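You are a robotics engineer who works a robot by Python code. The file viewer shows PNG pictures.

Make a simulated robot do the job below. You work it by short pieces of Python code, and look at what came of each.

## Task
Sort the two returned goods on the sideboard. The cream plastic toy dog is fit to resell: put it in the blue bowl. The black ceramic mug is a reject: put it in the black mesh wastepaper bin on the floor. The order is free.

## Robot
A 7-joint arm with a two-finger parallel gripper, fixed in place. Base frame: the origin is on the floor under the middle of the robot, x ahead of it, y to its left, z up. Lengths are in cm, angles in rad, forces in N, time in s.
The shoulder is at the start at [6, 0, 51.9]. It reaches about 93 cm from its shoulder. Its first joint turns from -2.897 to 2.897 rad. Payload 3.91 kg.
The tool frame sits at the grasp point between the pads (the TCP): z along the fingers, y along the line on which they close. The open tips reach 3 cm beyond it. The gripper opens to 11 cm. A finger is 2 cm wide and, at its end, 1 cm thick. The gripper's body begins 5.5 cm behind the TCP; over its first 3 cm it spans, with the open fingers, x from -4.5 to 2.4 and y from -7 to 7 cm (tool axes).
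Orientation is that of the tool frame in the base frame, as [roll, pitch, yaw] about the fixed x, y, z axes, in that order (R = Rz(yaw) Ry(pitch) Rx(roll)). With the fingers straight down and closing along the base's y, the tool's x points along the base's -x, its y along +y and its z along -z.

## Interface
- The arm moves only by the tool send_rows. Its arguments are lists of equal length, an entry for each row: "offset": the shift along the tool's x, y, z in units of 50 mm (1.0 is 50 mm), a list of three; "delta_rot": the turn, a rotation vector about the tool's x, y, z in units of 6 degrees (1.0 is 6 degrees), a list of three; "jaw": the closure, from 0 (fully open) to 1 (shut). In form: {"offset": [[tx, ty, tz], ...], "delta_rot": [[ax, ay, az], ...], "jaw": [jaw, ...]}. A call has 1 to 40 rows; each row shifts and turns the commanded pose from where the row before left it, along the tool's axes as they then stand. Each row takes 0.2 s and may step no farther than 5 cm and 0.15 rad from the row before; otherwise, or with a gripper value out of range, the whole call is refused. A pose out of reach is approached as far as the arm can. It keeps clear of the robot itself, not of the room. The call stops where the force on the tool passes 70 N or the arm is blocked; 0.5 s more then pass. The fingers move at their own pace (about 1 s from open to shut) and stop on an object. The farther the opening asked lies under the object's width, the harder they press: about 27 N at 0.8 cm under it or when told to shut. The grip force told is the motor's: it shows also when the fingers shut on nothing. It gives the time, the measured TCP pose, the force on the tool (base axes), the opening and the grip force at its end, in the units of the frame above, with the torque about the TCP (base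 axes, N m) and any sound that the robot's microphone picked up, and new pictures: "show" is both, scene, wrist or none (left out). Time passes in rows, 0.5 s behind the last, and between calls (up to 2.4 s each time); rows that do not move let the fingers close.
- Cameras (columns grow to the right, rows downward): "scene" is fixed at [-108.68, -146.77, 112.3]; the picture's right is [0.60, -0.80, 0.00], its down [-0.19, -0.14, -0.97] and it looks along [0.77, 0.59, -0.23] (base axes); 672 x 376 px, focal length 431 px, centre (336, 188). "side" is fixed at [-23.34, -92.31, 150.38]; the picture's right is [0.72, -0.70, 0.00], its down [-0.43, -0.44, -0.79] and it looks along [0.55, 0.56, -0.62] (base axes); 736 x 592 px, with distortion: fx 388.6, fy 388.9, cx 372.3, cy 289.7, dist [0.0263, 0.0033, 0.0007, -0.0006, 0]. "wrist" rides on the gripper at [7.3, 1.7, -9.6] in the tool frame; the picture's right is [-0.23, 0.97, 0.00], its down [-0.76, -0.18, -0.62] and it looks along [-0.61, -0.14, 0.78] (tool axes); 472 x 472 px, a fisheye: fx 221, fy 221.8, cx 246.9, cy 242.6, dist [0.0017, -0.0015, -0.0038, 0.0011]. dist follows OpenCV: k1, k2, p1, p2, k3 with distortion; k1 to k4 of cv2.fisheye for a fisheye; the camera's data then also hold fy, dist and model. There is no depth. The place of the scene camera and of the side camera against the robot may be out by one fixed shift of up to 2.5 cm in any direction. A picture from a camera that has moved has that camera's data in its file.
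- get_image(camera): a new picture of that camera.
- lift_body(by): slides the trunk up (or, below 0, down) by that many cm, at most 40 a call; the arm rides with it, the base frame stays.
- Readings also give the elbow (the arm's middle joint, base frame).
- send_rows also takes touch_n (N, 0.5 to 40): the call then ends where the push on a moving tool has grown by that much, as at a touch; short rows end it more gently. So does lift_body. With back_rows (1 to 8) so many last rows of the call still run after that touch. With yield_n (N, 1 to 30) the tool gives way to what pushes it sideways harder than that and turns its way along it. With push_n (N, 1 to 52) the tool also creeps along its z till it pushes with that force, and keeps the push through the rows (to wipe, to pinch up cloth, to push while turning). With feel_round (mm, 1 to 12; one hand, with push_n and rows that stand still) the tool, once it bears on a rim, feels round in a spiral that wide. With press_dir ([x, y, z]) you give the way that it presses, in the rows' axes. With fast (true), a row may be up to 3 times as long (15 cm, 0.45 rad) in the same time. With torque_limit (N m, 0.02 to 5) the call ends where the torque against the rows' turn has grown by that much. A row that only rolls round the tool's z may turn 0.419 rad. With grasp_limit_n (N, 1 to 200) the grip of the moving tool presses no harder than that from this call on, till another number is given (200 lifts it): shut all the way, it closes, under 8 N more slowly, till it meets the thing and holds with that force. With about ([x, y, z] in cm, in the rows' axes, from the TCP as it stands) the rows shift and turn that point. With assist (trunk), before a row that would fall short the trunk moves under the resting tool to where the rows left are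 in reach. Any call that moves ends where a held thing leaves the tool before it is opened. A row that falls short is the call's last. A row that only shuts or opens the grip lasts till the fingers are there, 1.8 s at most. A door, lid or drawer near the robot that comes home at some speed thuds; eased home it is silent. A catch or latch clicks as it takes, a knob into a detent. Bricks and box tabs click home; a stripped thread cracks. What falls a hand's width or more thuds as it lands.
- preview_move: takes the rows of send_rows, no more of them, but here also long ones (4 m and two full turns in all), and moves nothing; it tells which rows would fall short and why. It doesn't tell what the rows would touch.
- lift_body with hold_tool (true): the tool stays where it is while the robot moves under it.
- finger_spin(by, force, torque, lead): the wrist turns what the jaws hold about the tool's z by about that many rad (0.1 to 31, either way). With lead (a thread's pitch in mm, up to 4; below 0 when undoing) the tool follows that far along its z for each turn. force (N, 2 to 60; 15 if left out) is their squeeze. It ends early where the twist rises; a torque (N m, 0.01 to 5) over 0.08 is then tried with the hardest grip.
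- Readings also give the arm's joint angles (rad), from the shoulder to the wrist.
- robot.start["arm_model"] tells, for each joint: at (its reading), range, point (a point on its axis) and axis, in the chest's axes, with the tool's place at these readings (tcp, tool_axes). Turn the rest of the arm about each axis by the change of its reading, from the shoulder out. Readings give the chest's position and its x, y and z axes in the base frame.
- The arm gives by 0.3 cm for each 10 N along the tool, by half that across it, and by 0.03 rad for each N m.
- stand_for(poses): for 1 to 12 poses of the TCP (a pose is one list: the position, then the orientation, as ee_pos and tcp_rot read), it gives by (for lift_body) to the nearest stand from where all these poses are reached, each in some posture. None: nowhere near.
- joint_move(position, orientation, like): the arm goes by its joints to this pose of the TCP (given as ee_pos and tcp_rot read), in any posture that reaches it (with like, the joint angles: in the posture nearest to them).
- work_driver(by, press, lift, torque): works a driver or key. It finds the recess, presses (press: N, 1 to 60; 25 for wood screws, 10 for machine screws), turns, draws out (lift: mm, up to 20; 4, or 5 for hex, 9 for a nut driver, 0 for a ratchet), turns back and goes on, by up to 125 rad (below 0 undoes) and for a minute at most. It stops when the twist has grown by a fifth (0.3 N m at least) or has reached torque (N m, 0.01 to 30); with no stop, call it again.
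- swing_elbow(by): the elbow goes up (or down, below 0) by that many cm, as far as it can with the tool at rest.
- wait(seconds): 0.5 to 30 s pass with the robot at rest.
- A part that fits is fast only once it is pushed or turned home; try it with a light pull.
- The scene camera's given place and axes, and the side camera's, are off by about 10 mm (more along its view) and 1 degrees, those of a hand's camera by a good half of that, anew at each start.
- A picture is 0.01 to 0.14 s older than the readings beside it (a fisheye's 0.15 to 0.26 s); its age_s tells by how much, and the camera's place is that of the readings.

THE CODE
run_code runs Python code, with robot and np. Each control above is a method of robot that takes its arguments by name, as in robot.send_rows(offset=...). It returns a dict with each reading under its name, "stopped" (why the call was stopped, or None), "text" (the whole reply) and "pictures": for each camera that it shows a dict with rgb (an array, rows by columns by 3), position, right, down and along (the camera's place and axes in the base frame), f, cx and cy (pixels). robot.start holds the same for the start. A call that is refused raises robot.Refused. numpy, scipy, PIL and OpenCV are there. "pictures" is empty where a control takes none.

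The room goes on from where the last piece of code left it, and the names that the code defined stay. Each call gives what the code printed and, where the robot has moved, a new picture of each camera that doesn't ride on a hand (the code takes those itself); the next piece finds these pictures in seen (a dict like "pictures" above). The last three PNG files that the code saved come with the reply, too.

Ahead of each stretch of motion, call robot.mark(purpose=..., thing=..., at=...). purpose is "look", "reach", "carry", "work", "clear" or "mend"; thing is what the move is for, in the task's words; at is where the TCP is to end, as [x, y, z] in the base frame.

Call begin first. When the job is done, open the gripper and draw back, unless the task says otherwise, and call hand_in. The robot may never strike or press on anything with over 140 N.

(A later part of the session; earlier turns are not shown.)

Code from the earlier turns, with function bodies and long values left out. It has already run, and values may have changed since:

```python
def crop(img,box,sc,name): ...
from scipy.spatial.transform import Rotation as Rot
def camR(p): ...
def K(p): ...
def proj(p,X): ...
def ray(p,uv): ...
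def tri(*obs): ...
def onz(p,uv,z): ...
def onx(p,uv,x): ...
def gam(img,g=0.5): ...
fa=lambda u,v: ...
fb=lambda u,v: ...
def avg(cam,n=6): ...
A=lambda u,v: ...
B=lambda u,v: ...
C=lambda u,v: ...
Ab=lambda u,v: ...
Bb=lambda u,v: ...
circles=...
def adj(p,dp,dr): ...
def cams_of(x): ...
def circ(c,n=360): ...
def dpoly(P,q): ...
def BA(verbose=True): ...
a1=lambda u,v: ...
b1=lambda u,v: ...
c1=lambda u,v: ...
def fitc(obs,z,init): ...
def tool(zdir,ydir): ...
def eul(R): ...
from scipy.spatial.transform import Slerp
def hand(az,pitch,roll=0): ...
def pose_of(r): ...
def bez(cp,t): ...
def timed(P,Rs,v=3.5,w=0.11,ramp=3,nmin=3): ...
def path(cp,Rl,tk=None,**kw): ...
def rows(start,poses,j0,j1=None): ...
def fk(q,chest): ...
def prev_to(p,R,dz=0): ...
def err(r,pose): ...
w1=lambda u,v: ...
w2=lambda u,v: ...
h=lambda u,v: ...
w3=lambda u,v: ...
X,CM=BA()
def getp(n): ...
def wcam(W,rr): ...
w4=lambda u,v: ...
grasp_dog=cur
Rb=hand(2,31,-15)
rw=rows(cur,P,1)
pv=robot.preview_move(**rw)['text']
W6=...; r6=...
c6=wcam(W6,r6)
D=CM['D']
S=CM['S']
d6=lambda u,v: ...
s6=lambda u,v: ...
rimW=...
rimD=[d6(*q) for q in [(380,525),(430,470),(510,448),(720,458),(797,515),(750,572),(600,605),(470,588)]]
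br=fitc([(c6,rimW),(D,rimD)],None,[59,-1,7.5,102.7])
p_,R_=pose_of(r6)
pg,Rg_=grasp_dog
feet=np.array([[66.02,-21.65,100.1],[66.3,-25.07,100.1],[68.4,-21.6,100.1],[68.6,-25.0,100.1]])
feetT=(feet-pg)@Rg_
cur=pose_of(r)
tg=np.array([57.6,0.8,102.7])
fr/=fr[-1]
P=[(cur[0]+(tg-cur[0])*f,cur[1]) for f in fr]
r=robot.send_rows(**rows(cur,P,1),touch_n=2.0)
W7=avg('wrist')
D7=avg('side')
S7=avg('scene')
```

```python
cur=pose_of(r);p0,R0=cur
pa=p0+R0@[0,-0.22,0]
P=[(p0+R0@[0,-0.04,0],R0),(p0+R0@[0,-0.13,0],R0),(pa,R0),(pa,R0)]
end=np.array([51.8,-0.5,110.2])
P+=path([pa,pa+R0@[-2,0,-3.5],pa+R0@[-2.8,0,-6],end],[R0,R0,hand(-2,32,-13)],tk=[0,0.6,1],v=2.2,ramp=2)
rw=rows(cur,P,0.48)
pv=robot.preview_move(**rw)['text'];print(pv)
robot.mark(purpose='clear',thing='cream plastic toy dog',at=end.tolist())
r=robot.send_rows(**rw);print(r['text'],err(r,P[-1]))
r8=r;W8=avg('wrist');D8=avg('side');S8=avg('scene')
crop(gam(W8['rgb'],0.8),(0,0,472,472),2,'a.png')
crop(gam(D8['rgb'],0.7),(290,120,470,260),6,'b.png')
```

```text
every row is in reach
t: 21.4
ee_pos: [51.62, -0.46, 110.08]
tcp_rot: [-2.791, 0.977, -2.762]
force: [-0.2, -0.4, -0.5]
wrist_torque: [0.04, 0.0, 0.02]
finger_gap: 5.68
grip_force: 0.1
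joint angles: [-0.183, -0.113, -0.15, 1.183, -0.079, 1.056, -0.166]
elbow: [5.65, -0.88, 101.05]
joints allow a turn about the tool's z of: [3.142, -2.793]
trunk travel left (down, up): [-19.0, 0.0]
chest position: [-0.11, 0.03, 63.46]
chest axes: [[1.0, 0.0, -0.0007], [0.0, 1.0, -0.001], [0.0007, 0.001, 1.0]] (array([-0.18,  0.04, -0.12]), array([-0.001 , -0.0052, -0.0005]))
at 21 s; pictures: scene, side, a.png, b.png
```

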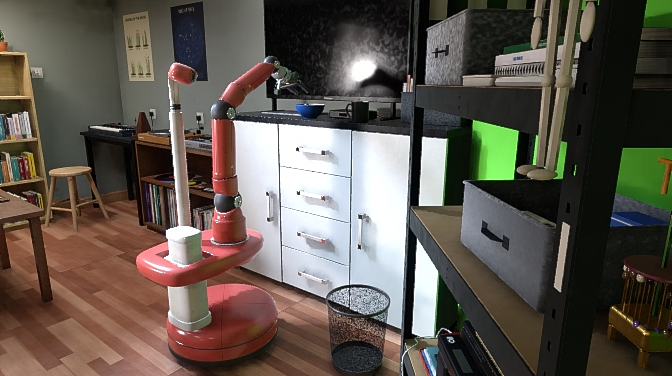

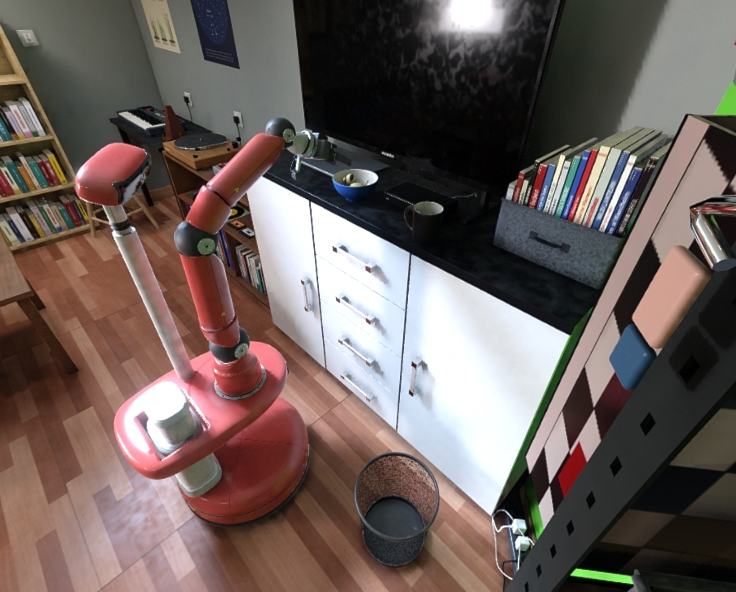

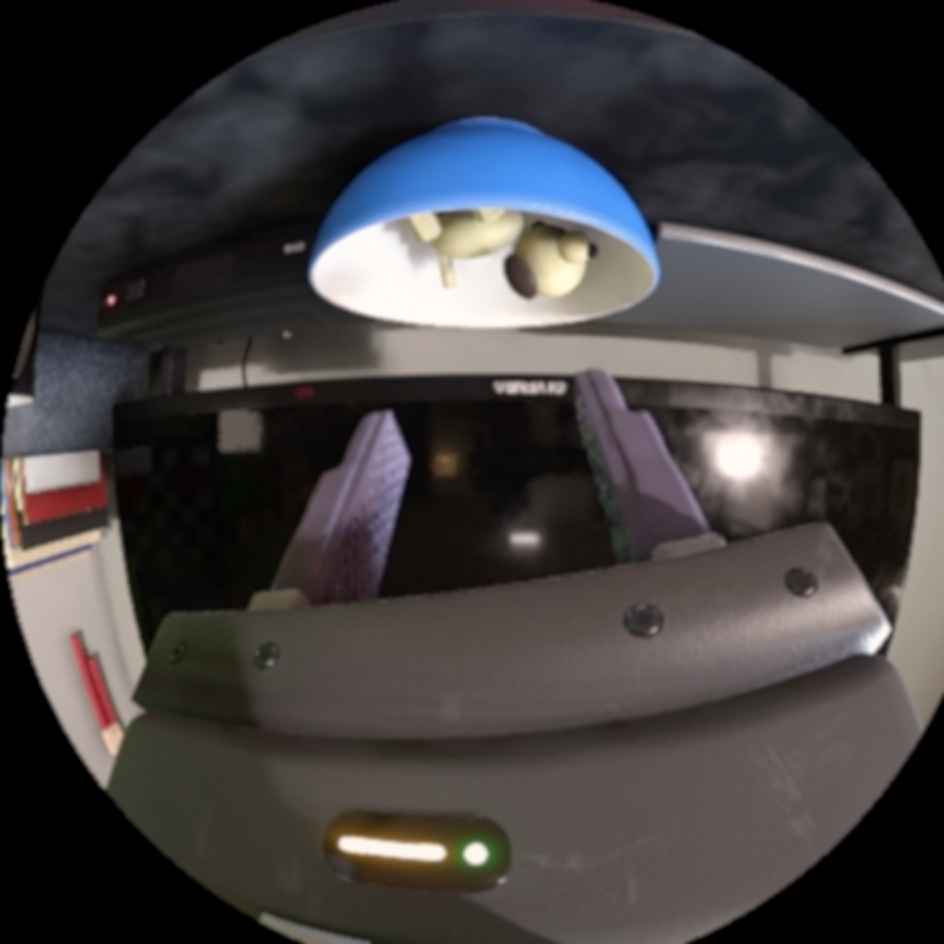

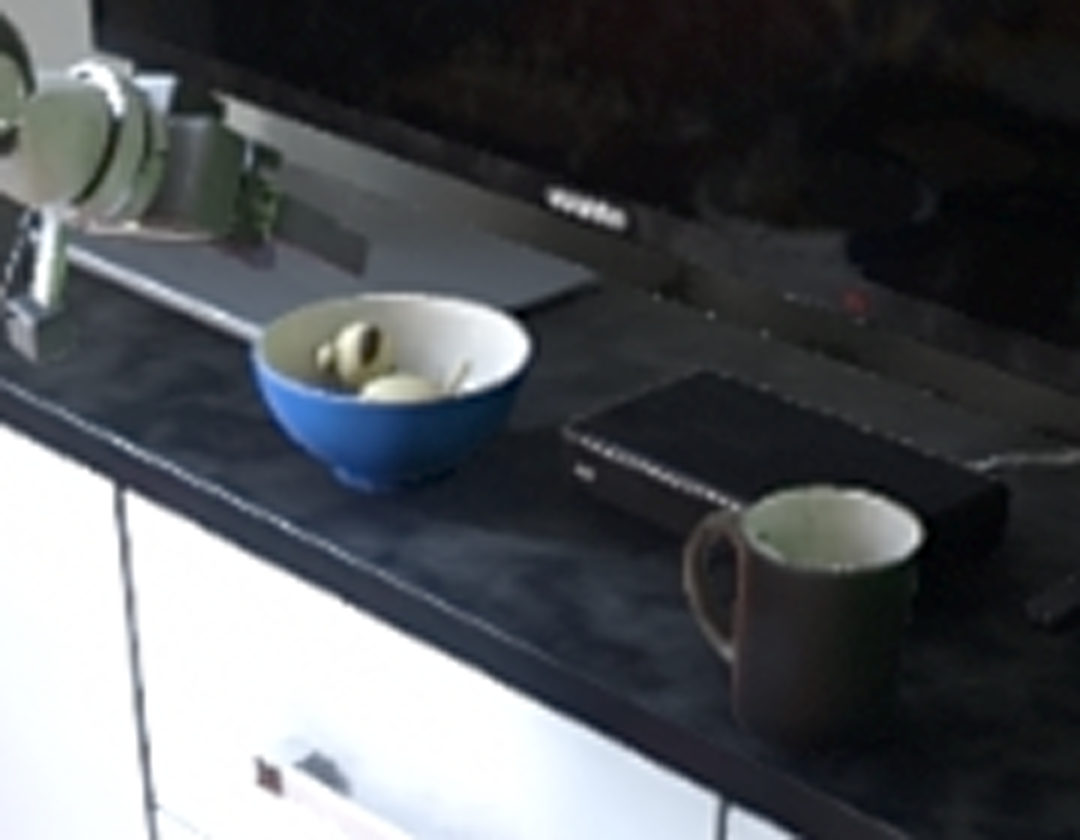

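```python
cur=pose_of(r)
Rm=hand(-45,45)
pre=np.array([47.3,-27.5,108.2])
P=path([cur[0],[46,-6,112],[42.5,-22.5,111],pre],[cur[1],Rm],v=3.5)
print([np.linalg.norm(p-20.5*R[:,2]-[6,0,63.55]).round(1) for p,R in P])
rw=rows(cur,P,0.48,0);rw['jaw']=np.clip(np.linspace(0.44,-0.15,len(P)),0,1).tolist()
pv=robot.preview_move(**rw)['text'];print(pv)
if pv.startswith('every'):
    robot.mark(purpose='reach',thing='black ceramic mug',at=[54.3,-34.5,103.4])
    r=robot.send_rows(**rw);print(r['text'],err(r,P[-1]))
    r9=r;W9=avg('wrist');D9=avg('side');S9=avg('scene')
    crop(gam(W9['rgb'],0.6),(0,0,472,472),2,'a.png')
    crop(gam(W9['rgb'],0.6),(130,60,360,240),5,'b.png')
    crop(gam(D9['rgb'],0.6),(330,150,470,260),8,'c.png')
```

```text
[np.float64(63.9), np.float64(64.0), np.float64(64.1), np.float64(64.3), np.float64(64.7), np.float64(65.1), np.float64(65.7), np.float64(66.4), np.float64(67.3), np.float64(68.1), np.float64(68.7), np.float64(69.0)]
every row is in reach
t: 24.3
ee_pos: [47.63, -27.63, 108.14]
tcp_rot: [3.139, 0.786, 2.357]
force: [-0.2, -0.1, 0.2]
wrist_torque: [0.0, -0.01, 0.01]
finger_gap: 10.88
grip_force: 0.0
joint angles: [0.173, 0.169, -0.471, 0.808, -0.045, 1.405, 0.166]
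elbow: [15.59, -3.54, 99.96]
joints allow a turn about the tool's z of: [2.967, -3.142]
trunk travel left (down, up): [-19.0, 0.0]
chest position: [-0.09, -0.02, 63.47]
chest axes: [[1.0, 0.0, -0.0011], [0.0, 1.0, -0.0002], [0.0011, 0.0002, 1.0]] (array([ 0.33, -0.13, -0.06]), array([ 0.0009, -0.0017,  0.0026]))
at 24 s; pictures: scene, side, a.png, b.png, c.png
```

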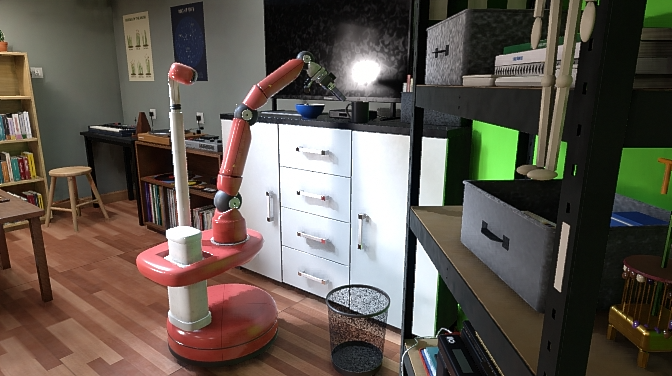

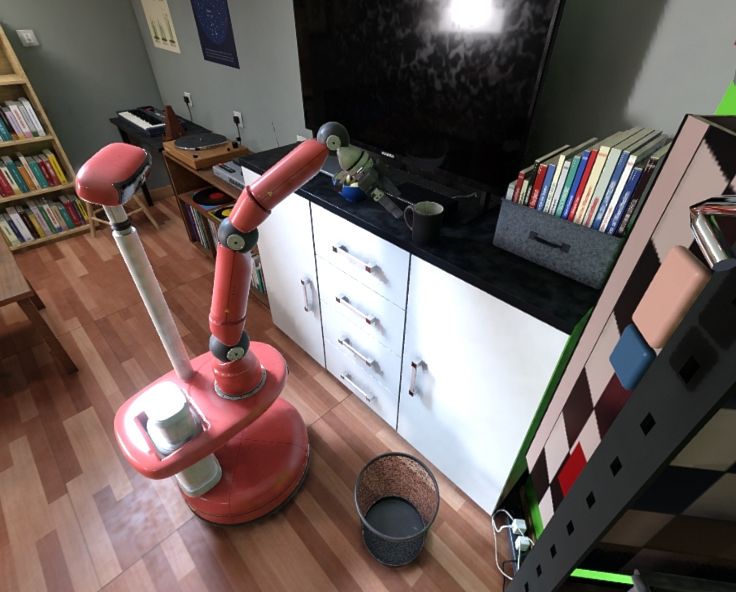

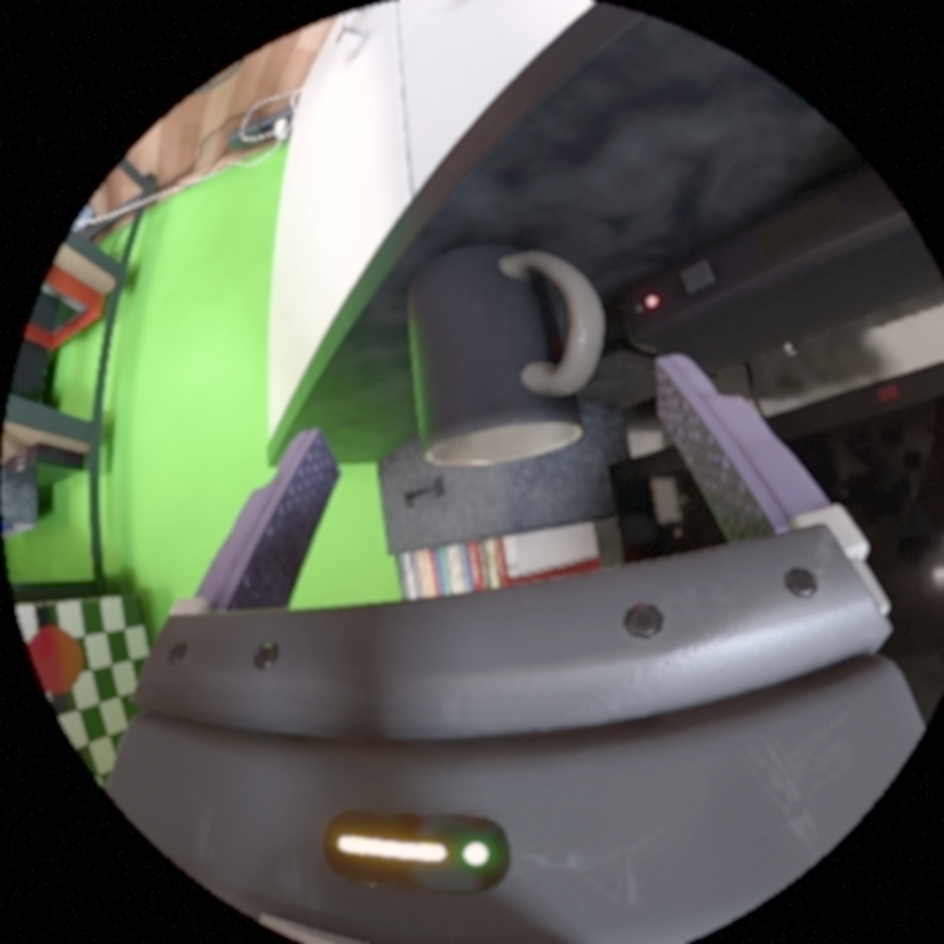

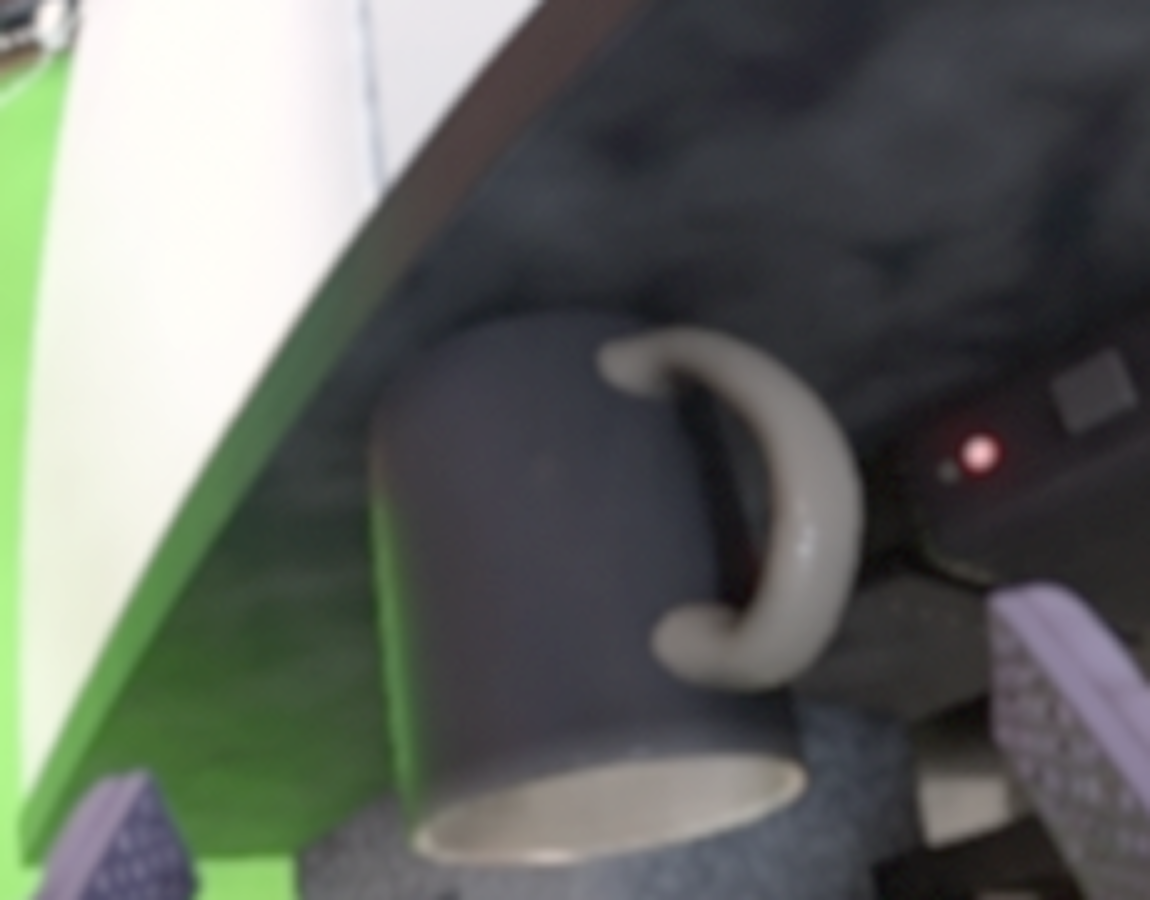

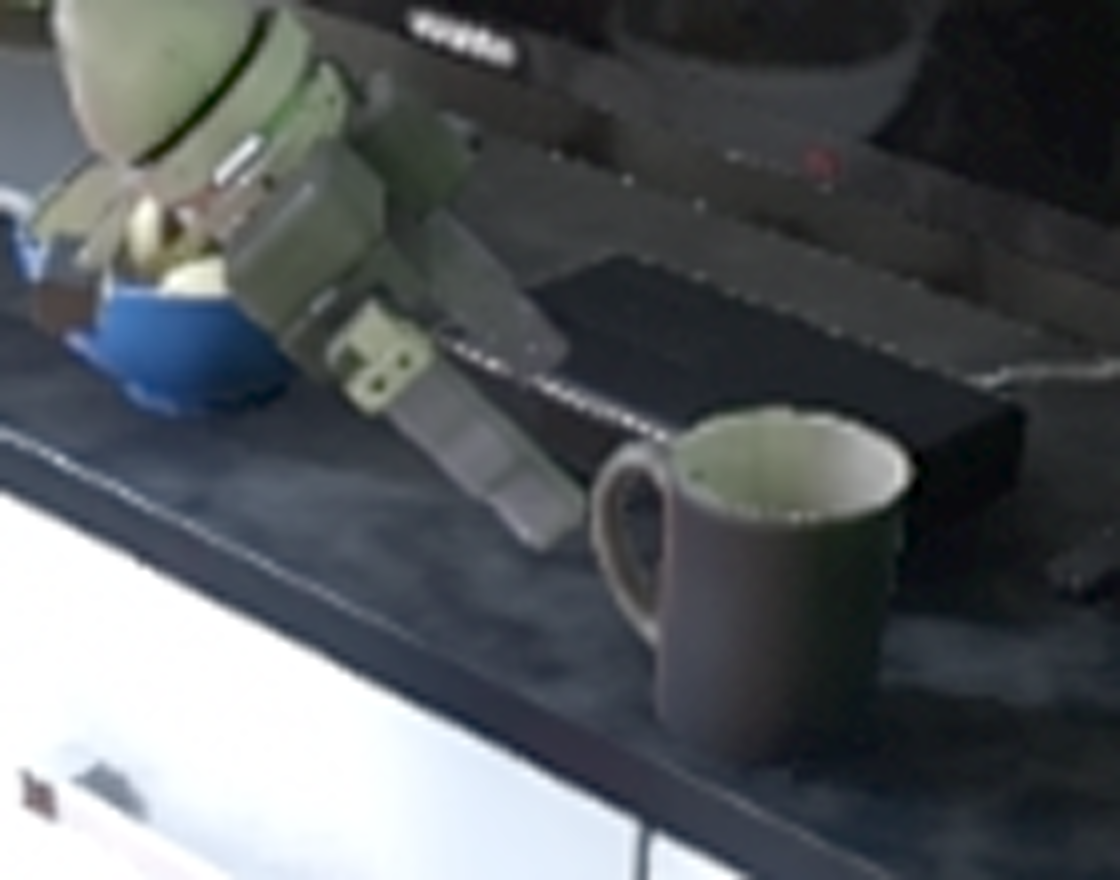

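```python
c9=wcam(W9,r9);w9=lambda u,v:(130+u/5,60+v/5);d9=lambda u,v:(330+u/8,150+v/8)
rim9=[w9(*q) for q in[(412,843),(450,862),(540,864),(650,847),(750,818),(808,780),(770,755),(690,753),(580,770),(480,800)]]
rimD=[d9(*q) for q in[(664,462),(700,423),(780,406),(870,424),(915,470),(880,512),(800,526),(710,508)]]
mr=fitc([(c9,rim9),(D,rimD),(CM['W2'],circles['mugrim']['obs']['W2'])],None,[54.7,-34.9,4.2,105.4]);print(mr)
for z in(95.5,96,96.5): print(z,fitc([(c9,[w9(*q) for q in[(372,430),(410,368),(480,325),(560,310),(630,320)]]),(D,[d9(*q) for q in[(657,705),(690,745),(750,768)]])],z,[54.7,-34.9,4]))
hm=tri((c9,w9(815,520)),(D,d9(603,520)),(CM['W2'],w2(480,410)));print('handle mid',hm)
print('led',proj(c9,getp('led')),w9(980,453))
ya=np.array([1,1,0])/2**.5;print('handle lateral',(hm[0]-[mr[0][0],mr[0][1],0])@ya)
o,d=ray(c9,w9(863,510));t=(hm[0]-o)@d;print('handle outer lateral',(o+t*d-[mr[0][0],mr[0][1],0])@ya)
print('shelf foot',onz(c9,h(150,183),0),onz(c9,h(122,162),0))
```

```text
(array([ 54.31, -34.89,   4.01, 105.38]), np.float64(2.82))
95.5 (array([ 54.78, -35.55,   3.88]), np.float64(2.01))
96 (array([ 54.29, -35.03,   3.74]), np.float64(0.96))
96.5 (array([ 54.03, -34.58,   3.8 ]), np.float64(1.94))
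handle mid (array([ 53.56, -28.02, 102.06]), [0.36, 0.75, 0.44])
led [[327.784337   152.14769342]] (326.0, 150.6)
handle lateral 4.327493500861671
handle outer lateral 5.113252648795139
shelf foot [  11.57 -119.01    0.  ] [   2.24 -110.48    0.  ]
at 24 s; pictures: none, as the robot has not moved
```

```python
cur=pose_of(r)
Rm=hand(-50,45);Gm=np.array([54.35,-34.92,103.0]);tg=Gm-0.4*Rm[:,2]
P=path([cur[0],tg-6.0*Rm[:,2],tg],[cur[1],Rm,Rm],tk=[0,0.5,1],v=2.0,ramp=2)
print([np.linalg.norm(p-20.5*R[:,2]-[6,0,63.55]).round(1) for p,R in P])
rw=rows(cur,P,0)
pv=robot.preview_move(**rw)['text'];print(pv)
if pv.startswith('every'):
    robot.mark(purpose='reach',thing='black ceramic mug',at=tg.round(1).tolist())
    r=robot.send_rows(**rw);print(r['text'],err(r,P[-1]))
    r10=r;W10=avg('wrist');D10=avg('side');S10=avg('scene')
    crop(gam(W10['rgb'],0.6),(0,0,472,472),2,'a.png')
    crop(gam(D10['rgb'],0.6),(340,150,480,260),8,'b.png')
    crop(gam(S10['rgb'],0.7),(300,60,400,130),11,'c.png')
```

```text
[np.float64(69.4), np.float64(69.8), np.float64(70.4), np.float64(70.8), np.float64(70.9), np.float64(70.9), np.float64(70.8), np.float64(70.8)]
every row is in reach
t: 26.9
ee_pos: [53.94, -34.72, 103.54]
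tcp_rot: [-3.138, 0.78, 2.273]
force: [-0.5, -0.2, -0.5]
wrist_torque: [0.0, -0.02, 0.01]
finger_gap: 10.88
grip_force: 0.0
joint angles: [0.344, 0.422, -0.476, 0.6, 0.073, 1.382, 0.182]
elbow: [22.76, -8.03, 96.37]
joints allow a turn about the tool's z of: [2.967, -3.316]
trunk travel left (down, up): [-19.0, 0.0]
chest position: [0.14, -0.07, 63.48]
chest axes: [[1.0, 0.0, -0.0019], [0.0, 1.0, 0.0002], [0.0019, -0.0002, 1.0]] (array([-0.23, -0.02,  0.26]), array([0.0025, 0.0054, 0.0015]))
at 27 s; pictures: scene, side, a.png, b.png, c.png
```

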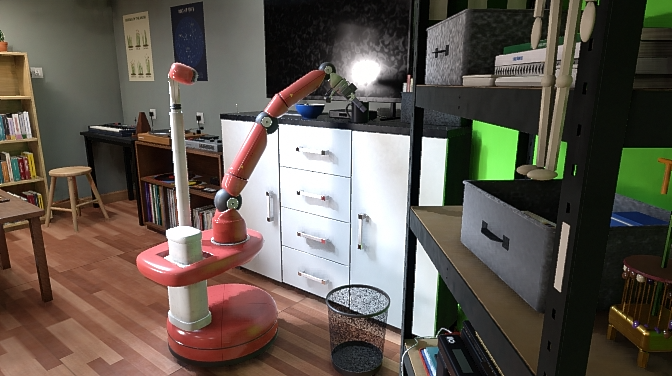

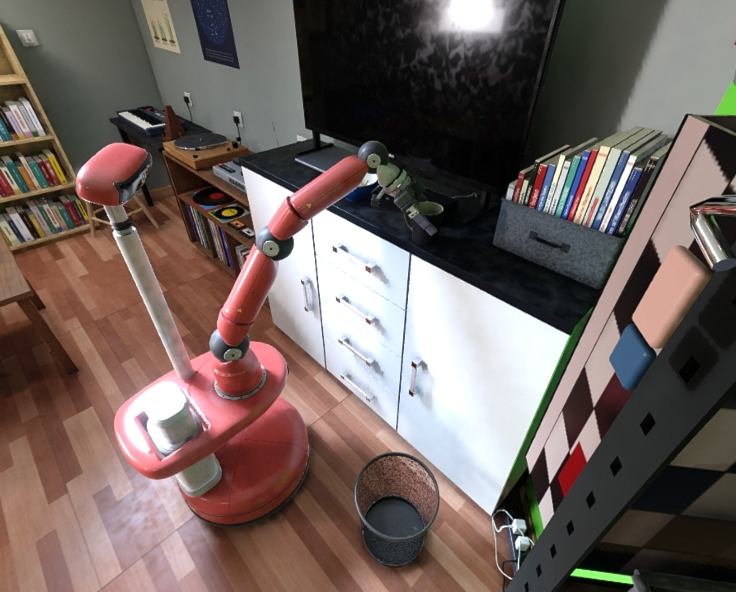

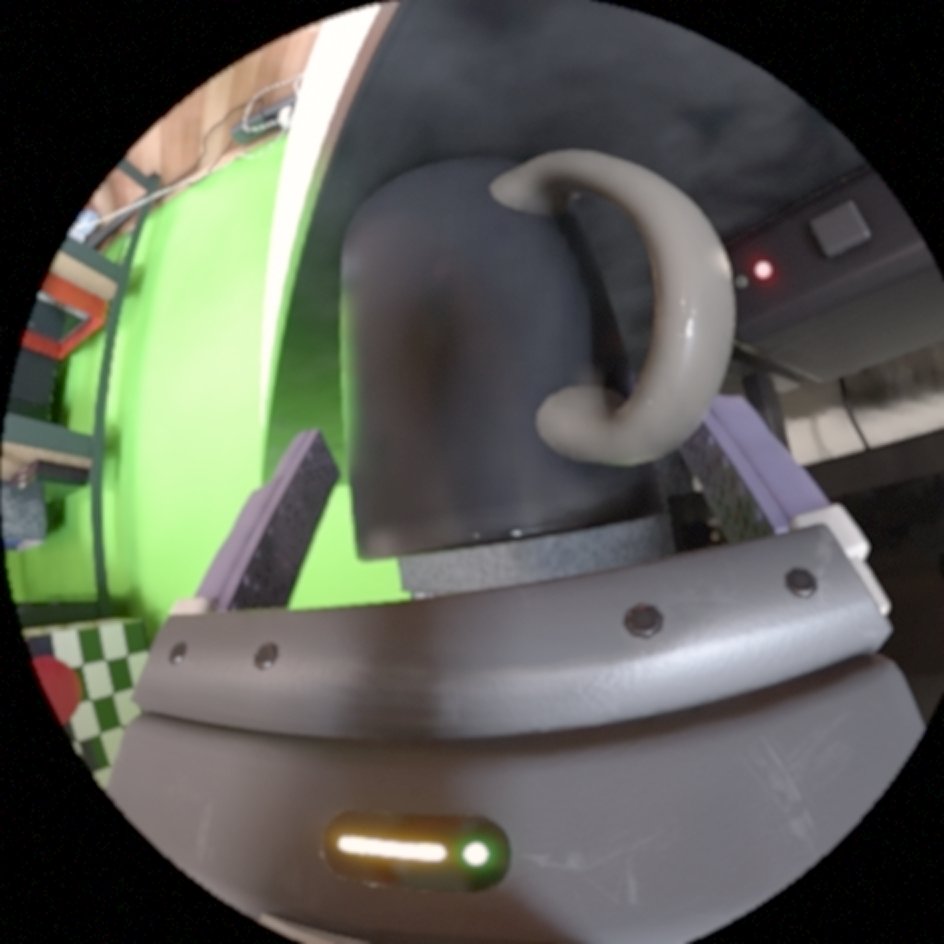

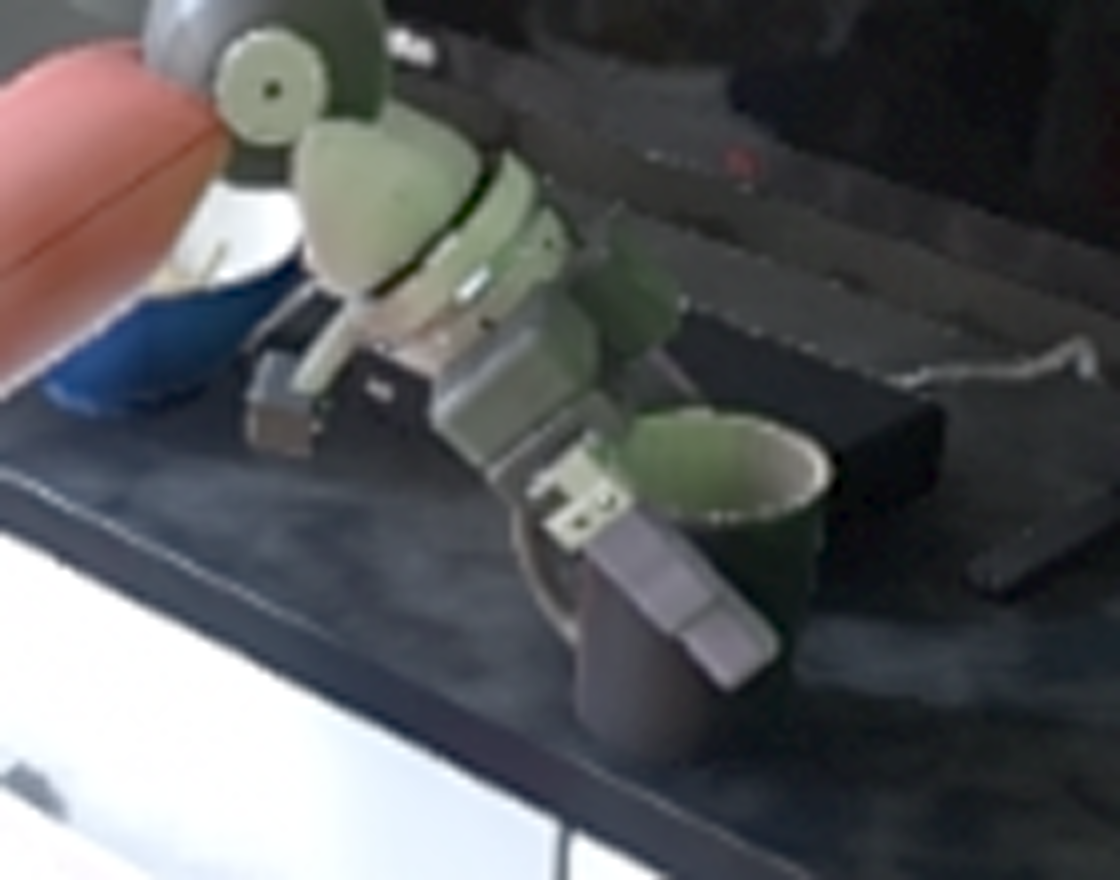

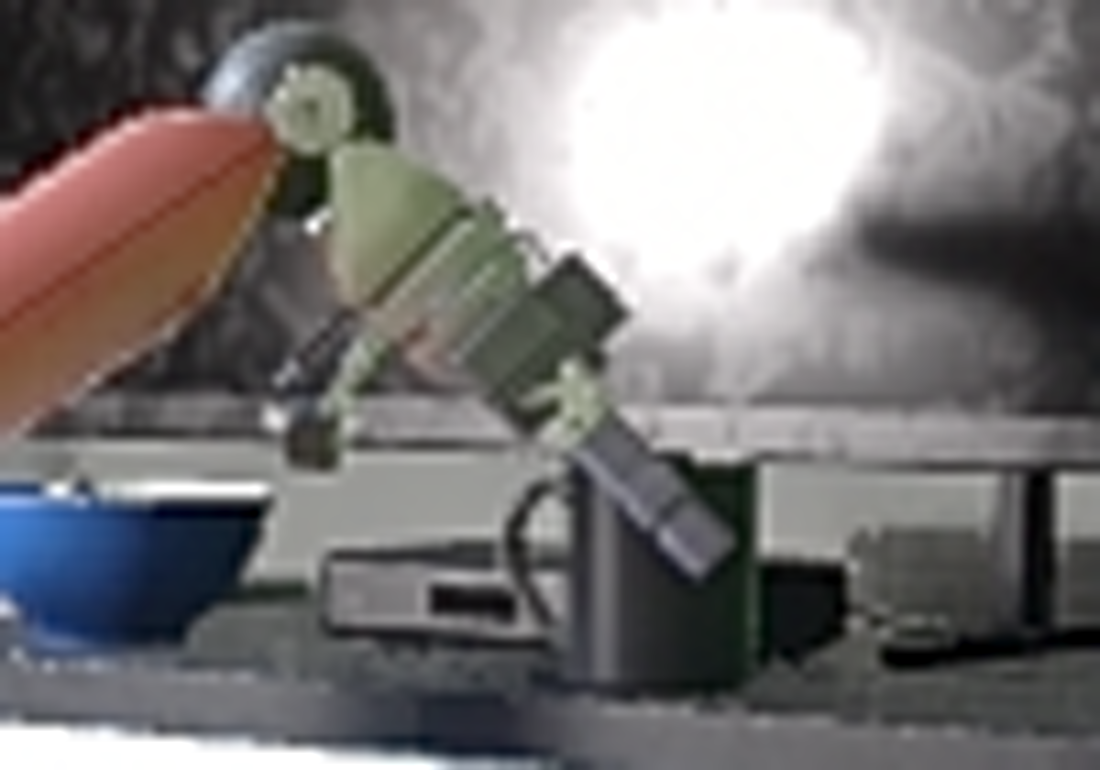

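```python
r=robot.send_rows(offset=[[0,0,0]],delta_rot=[[0,0,0]],jaw=[1],grasp_limit_n=25);print(r['text'])
r11=r;W11=avg('wrist',3);crop(gam(W11['rgb'],0.6),(0,0,472,472),2,'a.png')
cur=pose_of(r);grasp_mug=cur
mc=np.array([54.35,-34.92])
mugW=np.vstack([circ([*mc,95.9,3.9],16),circ([*mc,105.4,4.1],16),[[53.5,-27.2,102],[53.6,-28.5,104.5],[53.6,-28.5,98.5]]])
mugT=(mugW-cur[0])@cur[1]
bc=np.array([22.6,-57.8]);azb=np.degrees(np.arctan2(bc[1],bc[0]-6));ub=np.array([np.cos(np.radians(azb)),np.sin(np.radians(azb)),0])
hov=np.array([*bc,40.5])+3.6*ub
Rh=hand(azb,63)
t=np.linspace(0,1,101)
seg1=bez([cur[0],cur[0]+[-0.9,0.6,2.0],[47,-33.5,107],[42,-35.5,103.5]],t)
seg2=bez([[42,-35.5,103.5],[30,-40.3,95.1],hov+[0.5,2,30],hov],np.linspace(0,1,301))[1:]
PP=np.vstack([seg1,seg2]);L=np.concatenate([[0],np.cumsum(np.linalg.norm(np.diff(PP,axis=0),axis=1))]);L/=L[-1]
Rs=Slerp([0,L[100],0.6,1],Rot.from_matrix(np.array([cur[1],hand(-51,45),hand(-66,49),Rh])))(L)
P=timed(PP,Rs,v=4,ramp=4)
for p,R in P:
    m=mugT@R.T+p;print(p.round(1),np.linalg.norm(p-20.5*R[:,2]-[6,0,63.55]).round(1),'mug maxx',m[:,0].max().round(1),'minz',m[:,2].min().round(1))
rw=rows(cur,P,1);print(len(P),robot.preview_move(**rw)['text'])
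Pf=P+[(np.array([*bc,9.0])+3.6*ub,hand(azb,67))]
print(robot.preview_move(**rows(cur,Pf,1))['text'])
```

```text
t: 28.1
ee_pos: [54.02, -34.74, 103.59]
tcp_rot: [-3.138, 0.786, 2.275]
force: [3.3, -1.1, 4.4]
mean force: [1.09, -0.37, 1.95]
wrist_torque: [-0.04, 0.03, 0.0]
finger_gap: 7.91
grip_force: 26.5
joint angles: [0.339, 0.414, -0.476, 0.616, 0.07, 1.37, 0.18]
elbow: [22.31, -7.91, 96.15]
joints allow a turn about the tool's z of: [2.967, -3.316]
trunk travel left (down, up): [-19.0, 0.0]
chest position: [0.15, -0.06, 63.49]
chest axes: [[1.0, 0.0, -0.0019], [0.0, 1.0, 0.0], [0.0019, 0.0, 1.0]]
[ 53.6 -34.6 104.2] 71.1 mug maxx 58.0 minz 96.5
[ 52.3 -34.3 105. ] 70.9 mug maxx 56.7 minz 97.3
[ 50.  -34.1 105.6] 70.2 mug maxx 54.4 minz 97.9
[ 46.9 -34.3 105.5] 68.7 mug maxx 51.3 minz 97.8
[ 43.3 -35.1 104.3] 66.4 mug maxx 47.7 minz 96.6
[ 40.2 -36.3 102.1] 63.9 mug maxx 44.7 minz 94.4
[ 37.7 -37.9  99.6] 61.7 mug maxx 42.2 minz 91.8
[ 35.7 -39.7  96.8] 59.6 mug maxx 40.1 minz 89.0
[ 33.9 -41.6  93.8] 57.7 mug maxx 38.3 minz 86.0
[ 32.3 -43.5  90.8] 56.0 mug maxx 36.7 minz 83.0
[ 31.  -45.3  87.6] 54.4 mug maxx 35.3 minz 79.8
[ 29.8 -47.2  84.4] 53.1 mug maxx 34.1 minz 76.5
[ 28.8 -48.9  81. ] 51.9 mug maxx 33.1 minz 73.1
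[ 27.8 -50.7  77.6] 51.0 mug maxx 32.2 minz 69.7
[ 27.  -52.3  74.2] 50.2 mug maxx 31.4 minz 66.2
[ 26.3 -53.8  70.6] 50.0 mug maxx 30.7 minz 62.6
[ 25.7 -55.2  67. ] 50.0 mug maxx 30.1 minz 58.9
[ 25.2 -56.6  63.4] 50.3 mug maxx 29.6 minz 55.2
[ 24.7 -57.7  59.7] 50.6 mug maxx 29.2 minz 51.4
[ 24.4 -58.8  55.9] 51.2 mug maxx 28.8 minz 47.5
[ 24.1 -59.6  52.1] 51.9 mug maxx 28.5 minz 43.7
[ 23.9 -60.4  48.3] 52.7 mug maxx 28.3 minz 39.8
[ 23.7 -60.8  45.2] 53.4 mug maxx 28.2 minz 36.6
[ 23.6 -61.1  42.8] 54.0 mug maxx 28.1 minz 34.2
[ 23.6 -61.2  41.3] 54.4 mug maxx 28.1 minz 32.7
[ 23.6 -61.3  40.5] 54.6 mug maxx 28.0 minz 31.9
26 every row is in reach
every row is in reach
at 28 s; pictures: scene, side, a.png
```

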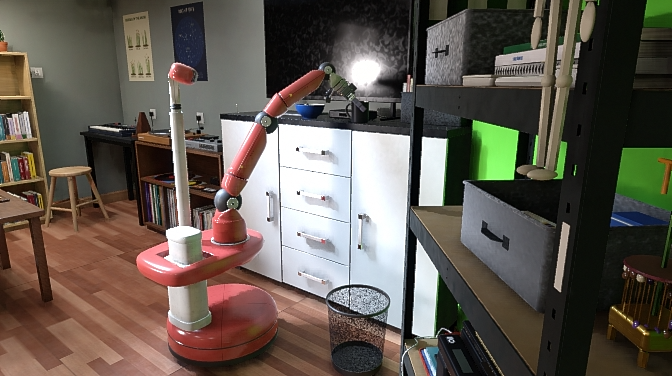

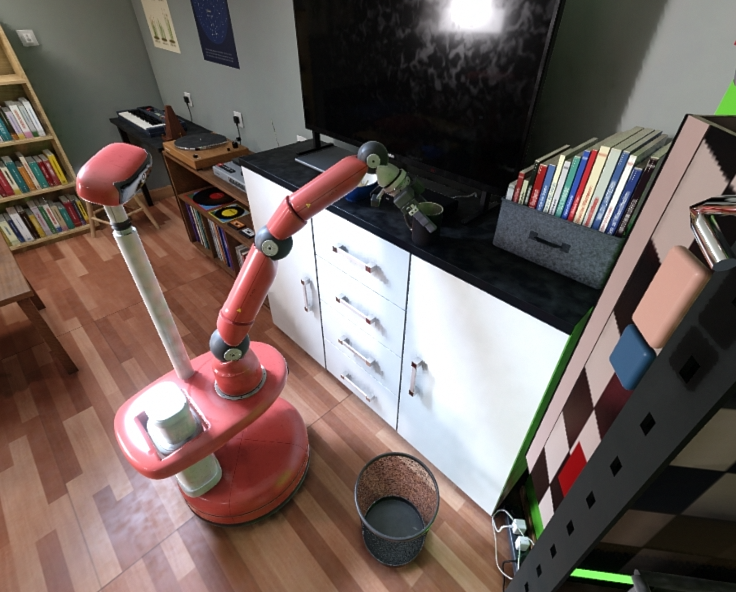

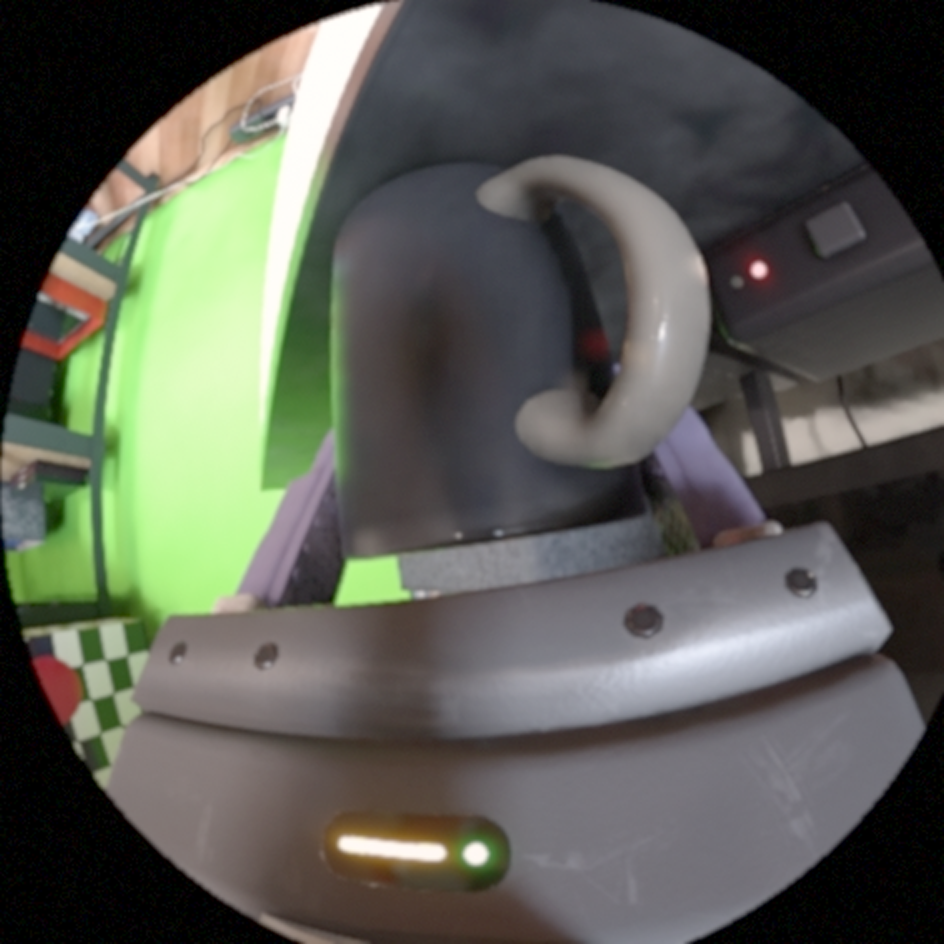

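```python
robot.mark(purpose='carry',thing='black ceramic mug',at=[23.6,-61.3,9.5])
r=robot.send_rows(**rw);print(r['text'],err(r,P[-1]))
r12=r;W12=avg('wrist');D12=avg('side');S12=avg('scene')
crop(gam(W12['rgb'],0.7),(0,0,472,472),2,'a.png')
crop(gam(D12['rgb'],0.7),(300,360,480,580),5,'b.png')
crop(gam(S12['rgb'],0.7),(280,190,420,376),6,'c.png')
```

```text
t: 34.4
ee_pos: [23.65, -60.9, 40.23]
tcp_rot: [3.141, 0.473, 1.845]
force: [0.8, -0.7, -2.7]
wrist_torque: [-0.03, 0.01, -0.02]
finger_gap: 7.91
grip_force: 26.9
joint angles: [1.105, 0.885, -0.257, 1.665, 0.925, 0.208, -0.801]
elbow: [19.21, -28.45, 84.2]
joints allow a turn about the tool's z of: [4.014, -4.014]
trunk travel left (down, up): [-19.0, 0.0]
chest position: [0.15, -0.26, 63.54]
chest axes: [[1.0, 0.0, -0.001], [0.0, 1.0, 0.0027], [0.001, -0.0027, 1.0]] (array([ 0.06,  0.36, -0.27]), array([-0.0015, -0.001 , -0.0052]))
at 34 s; pictures: scene, side, a.png, b.png, c.png
```

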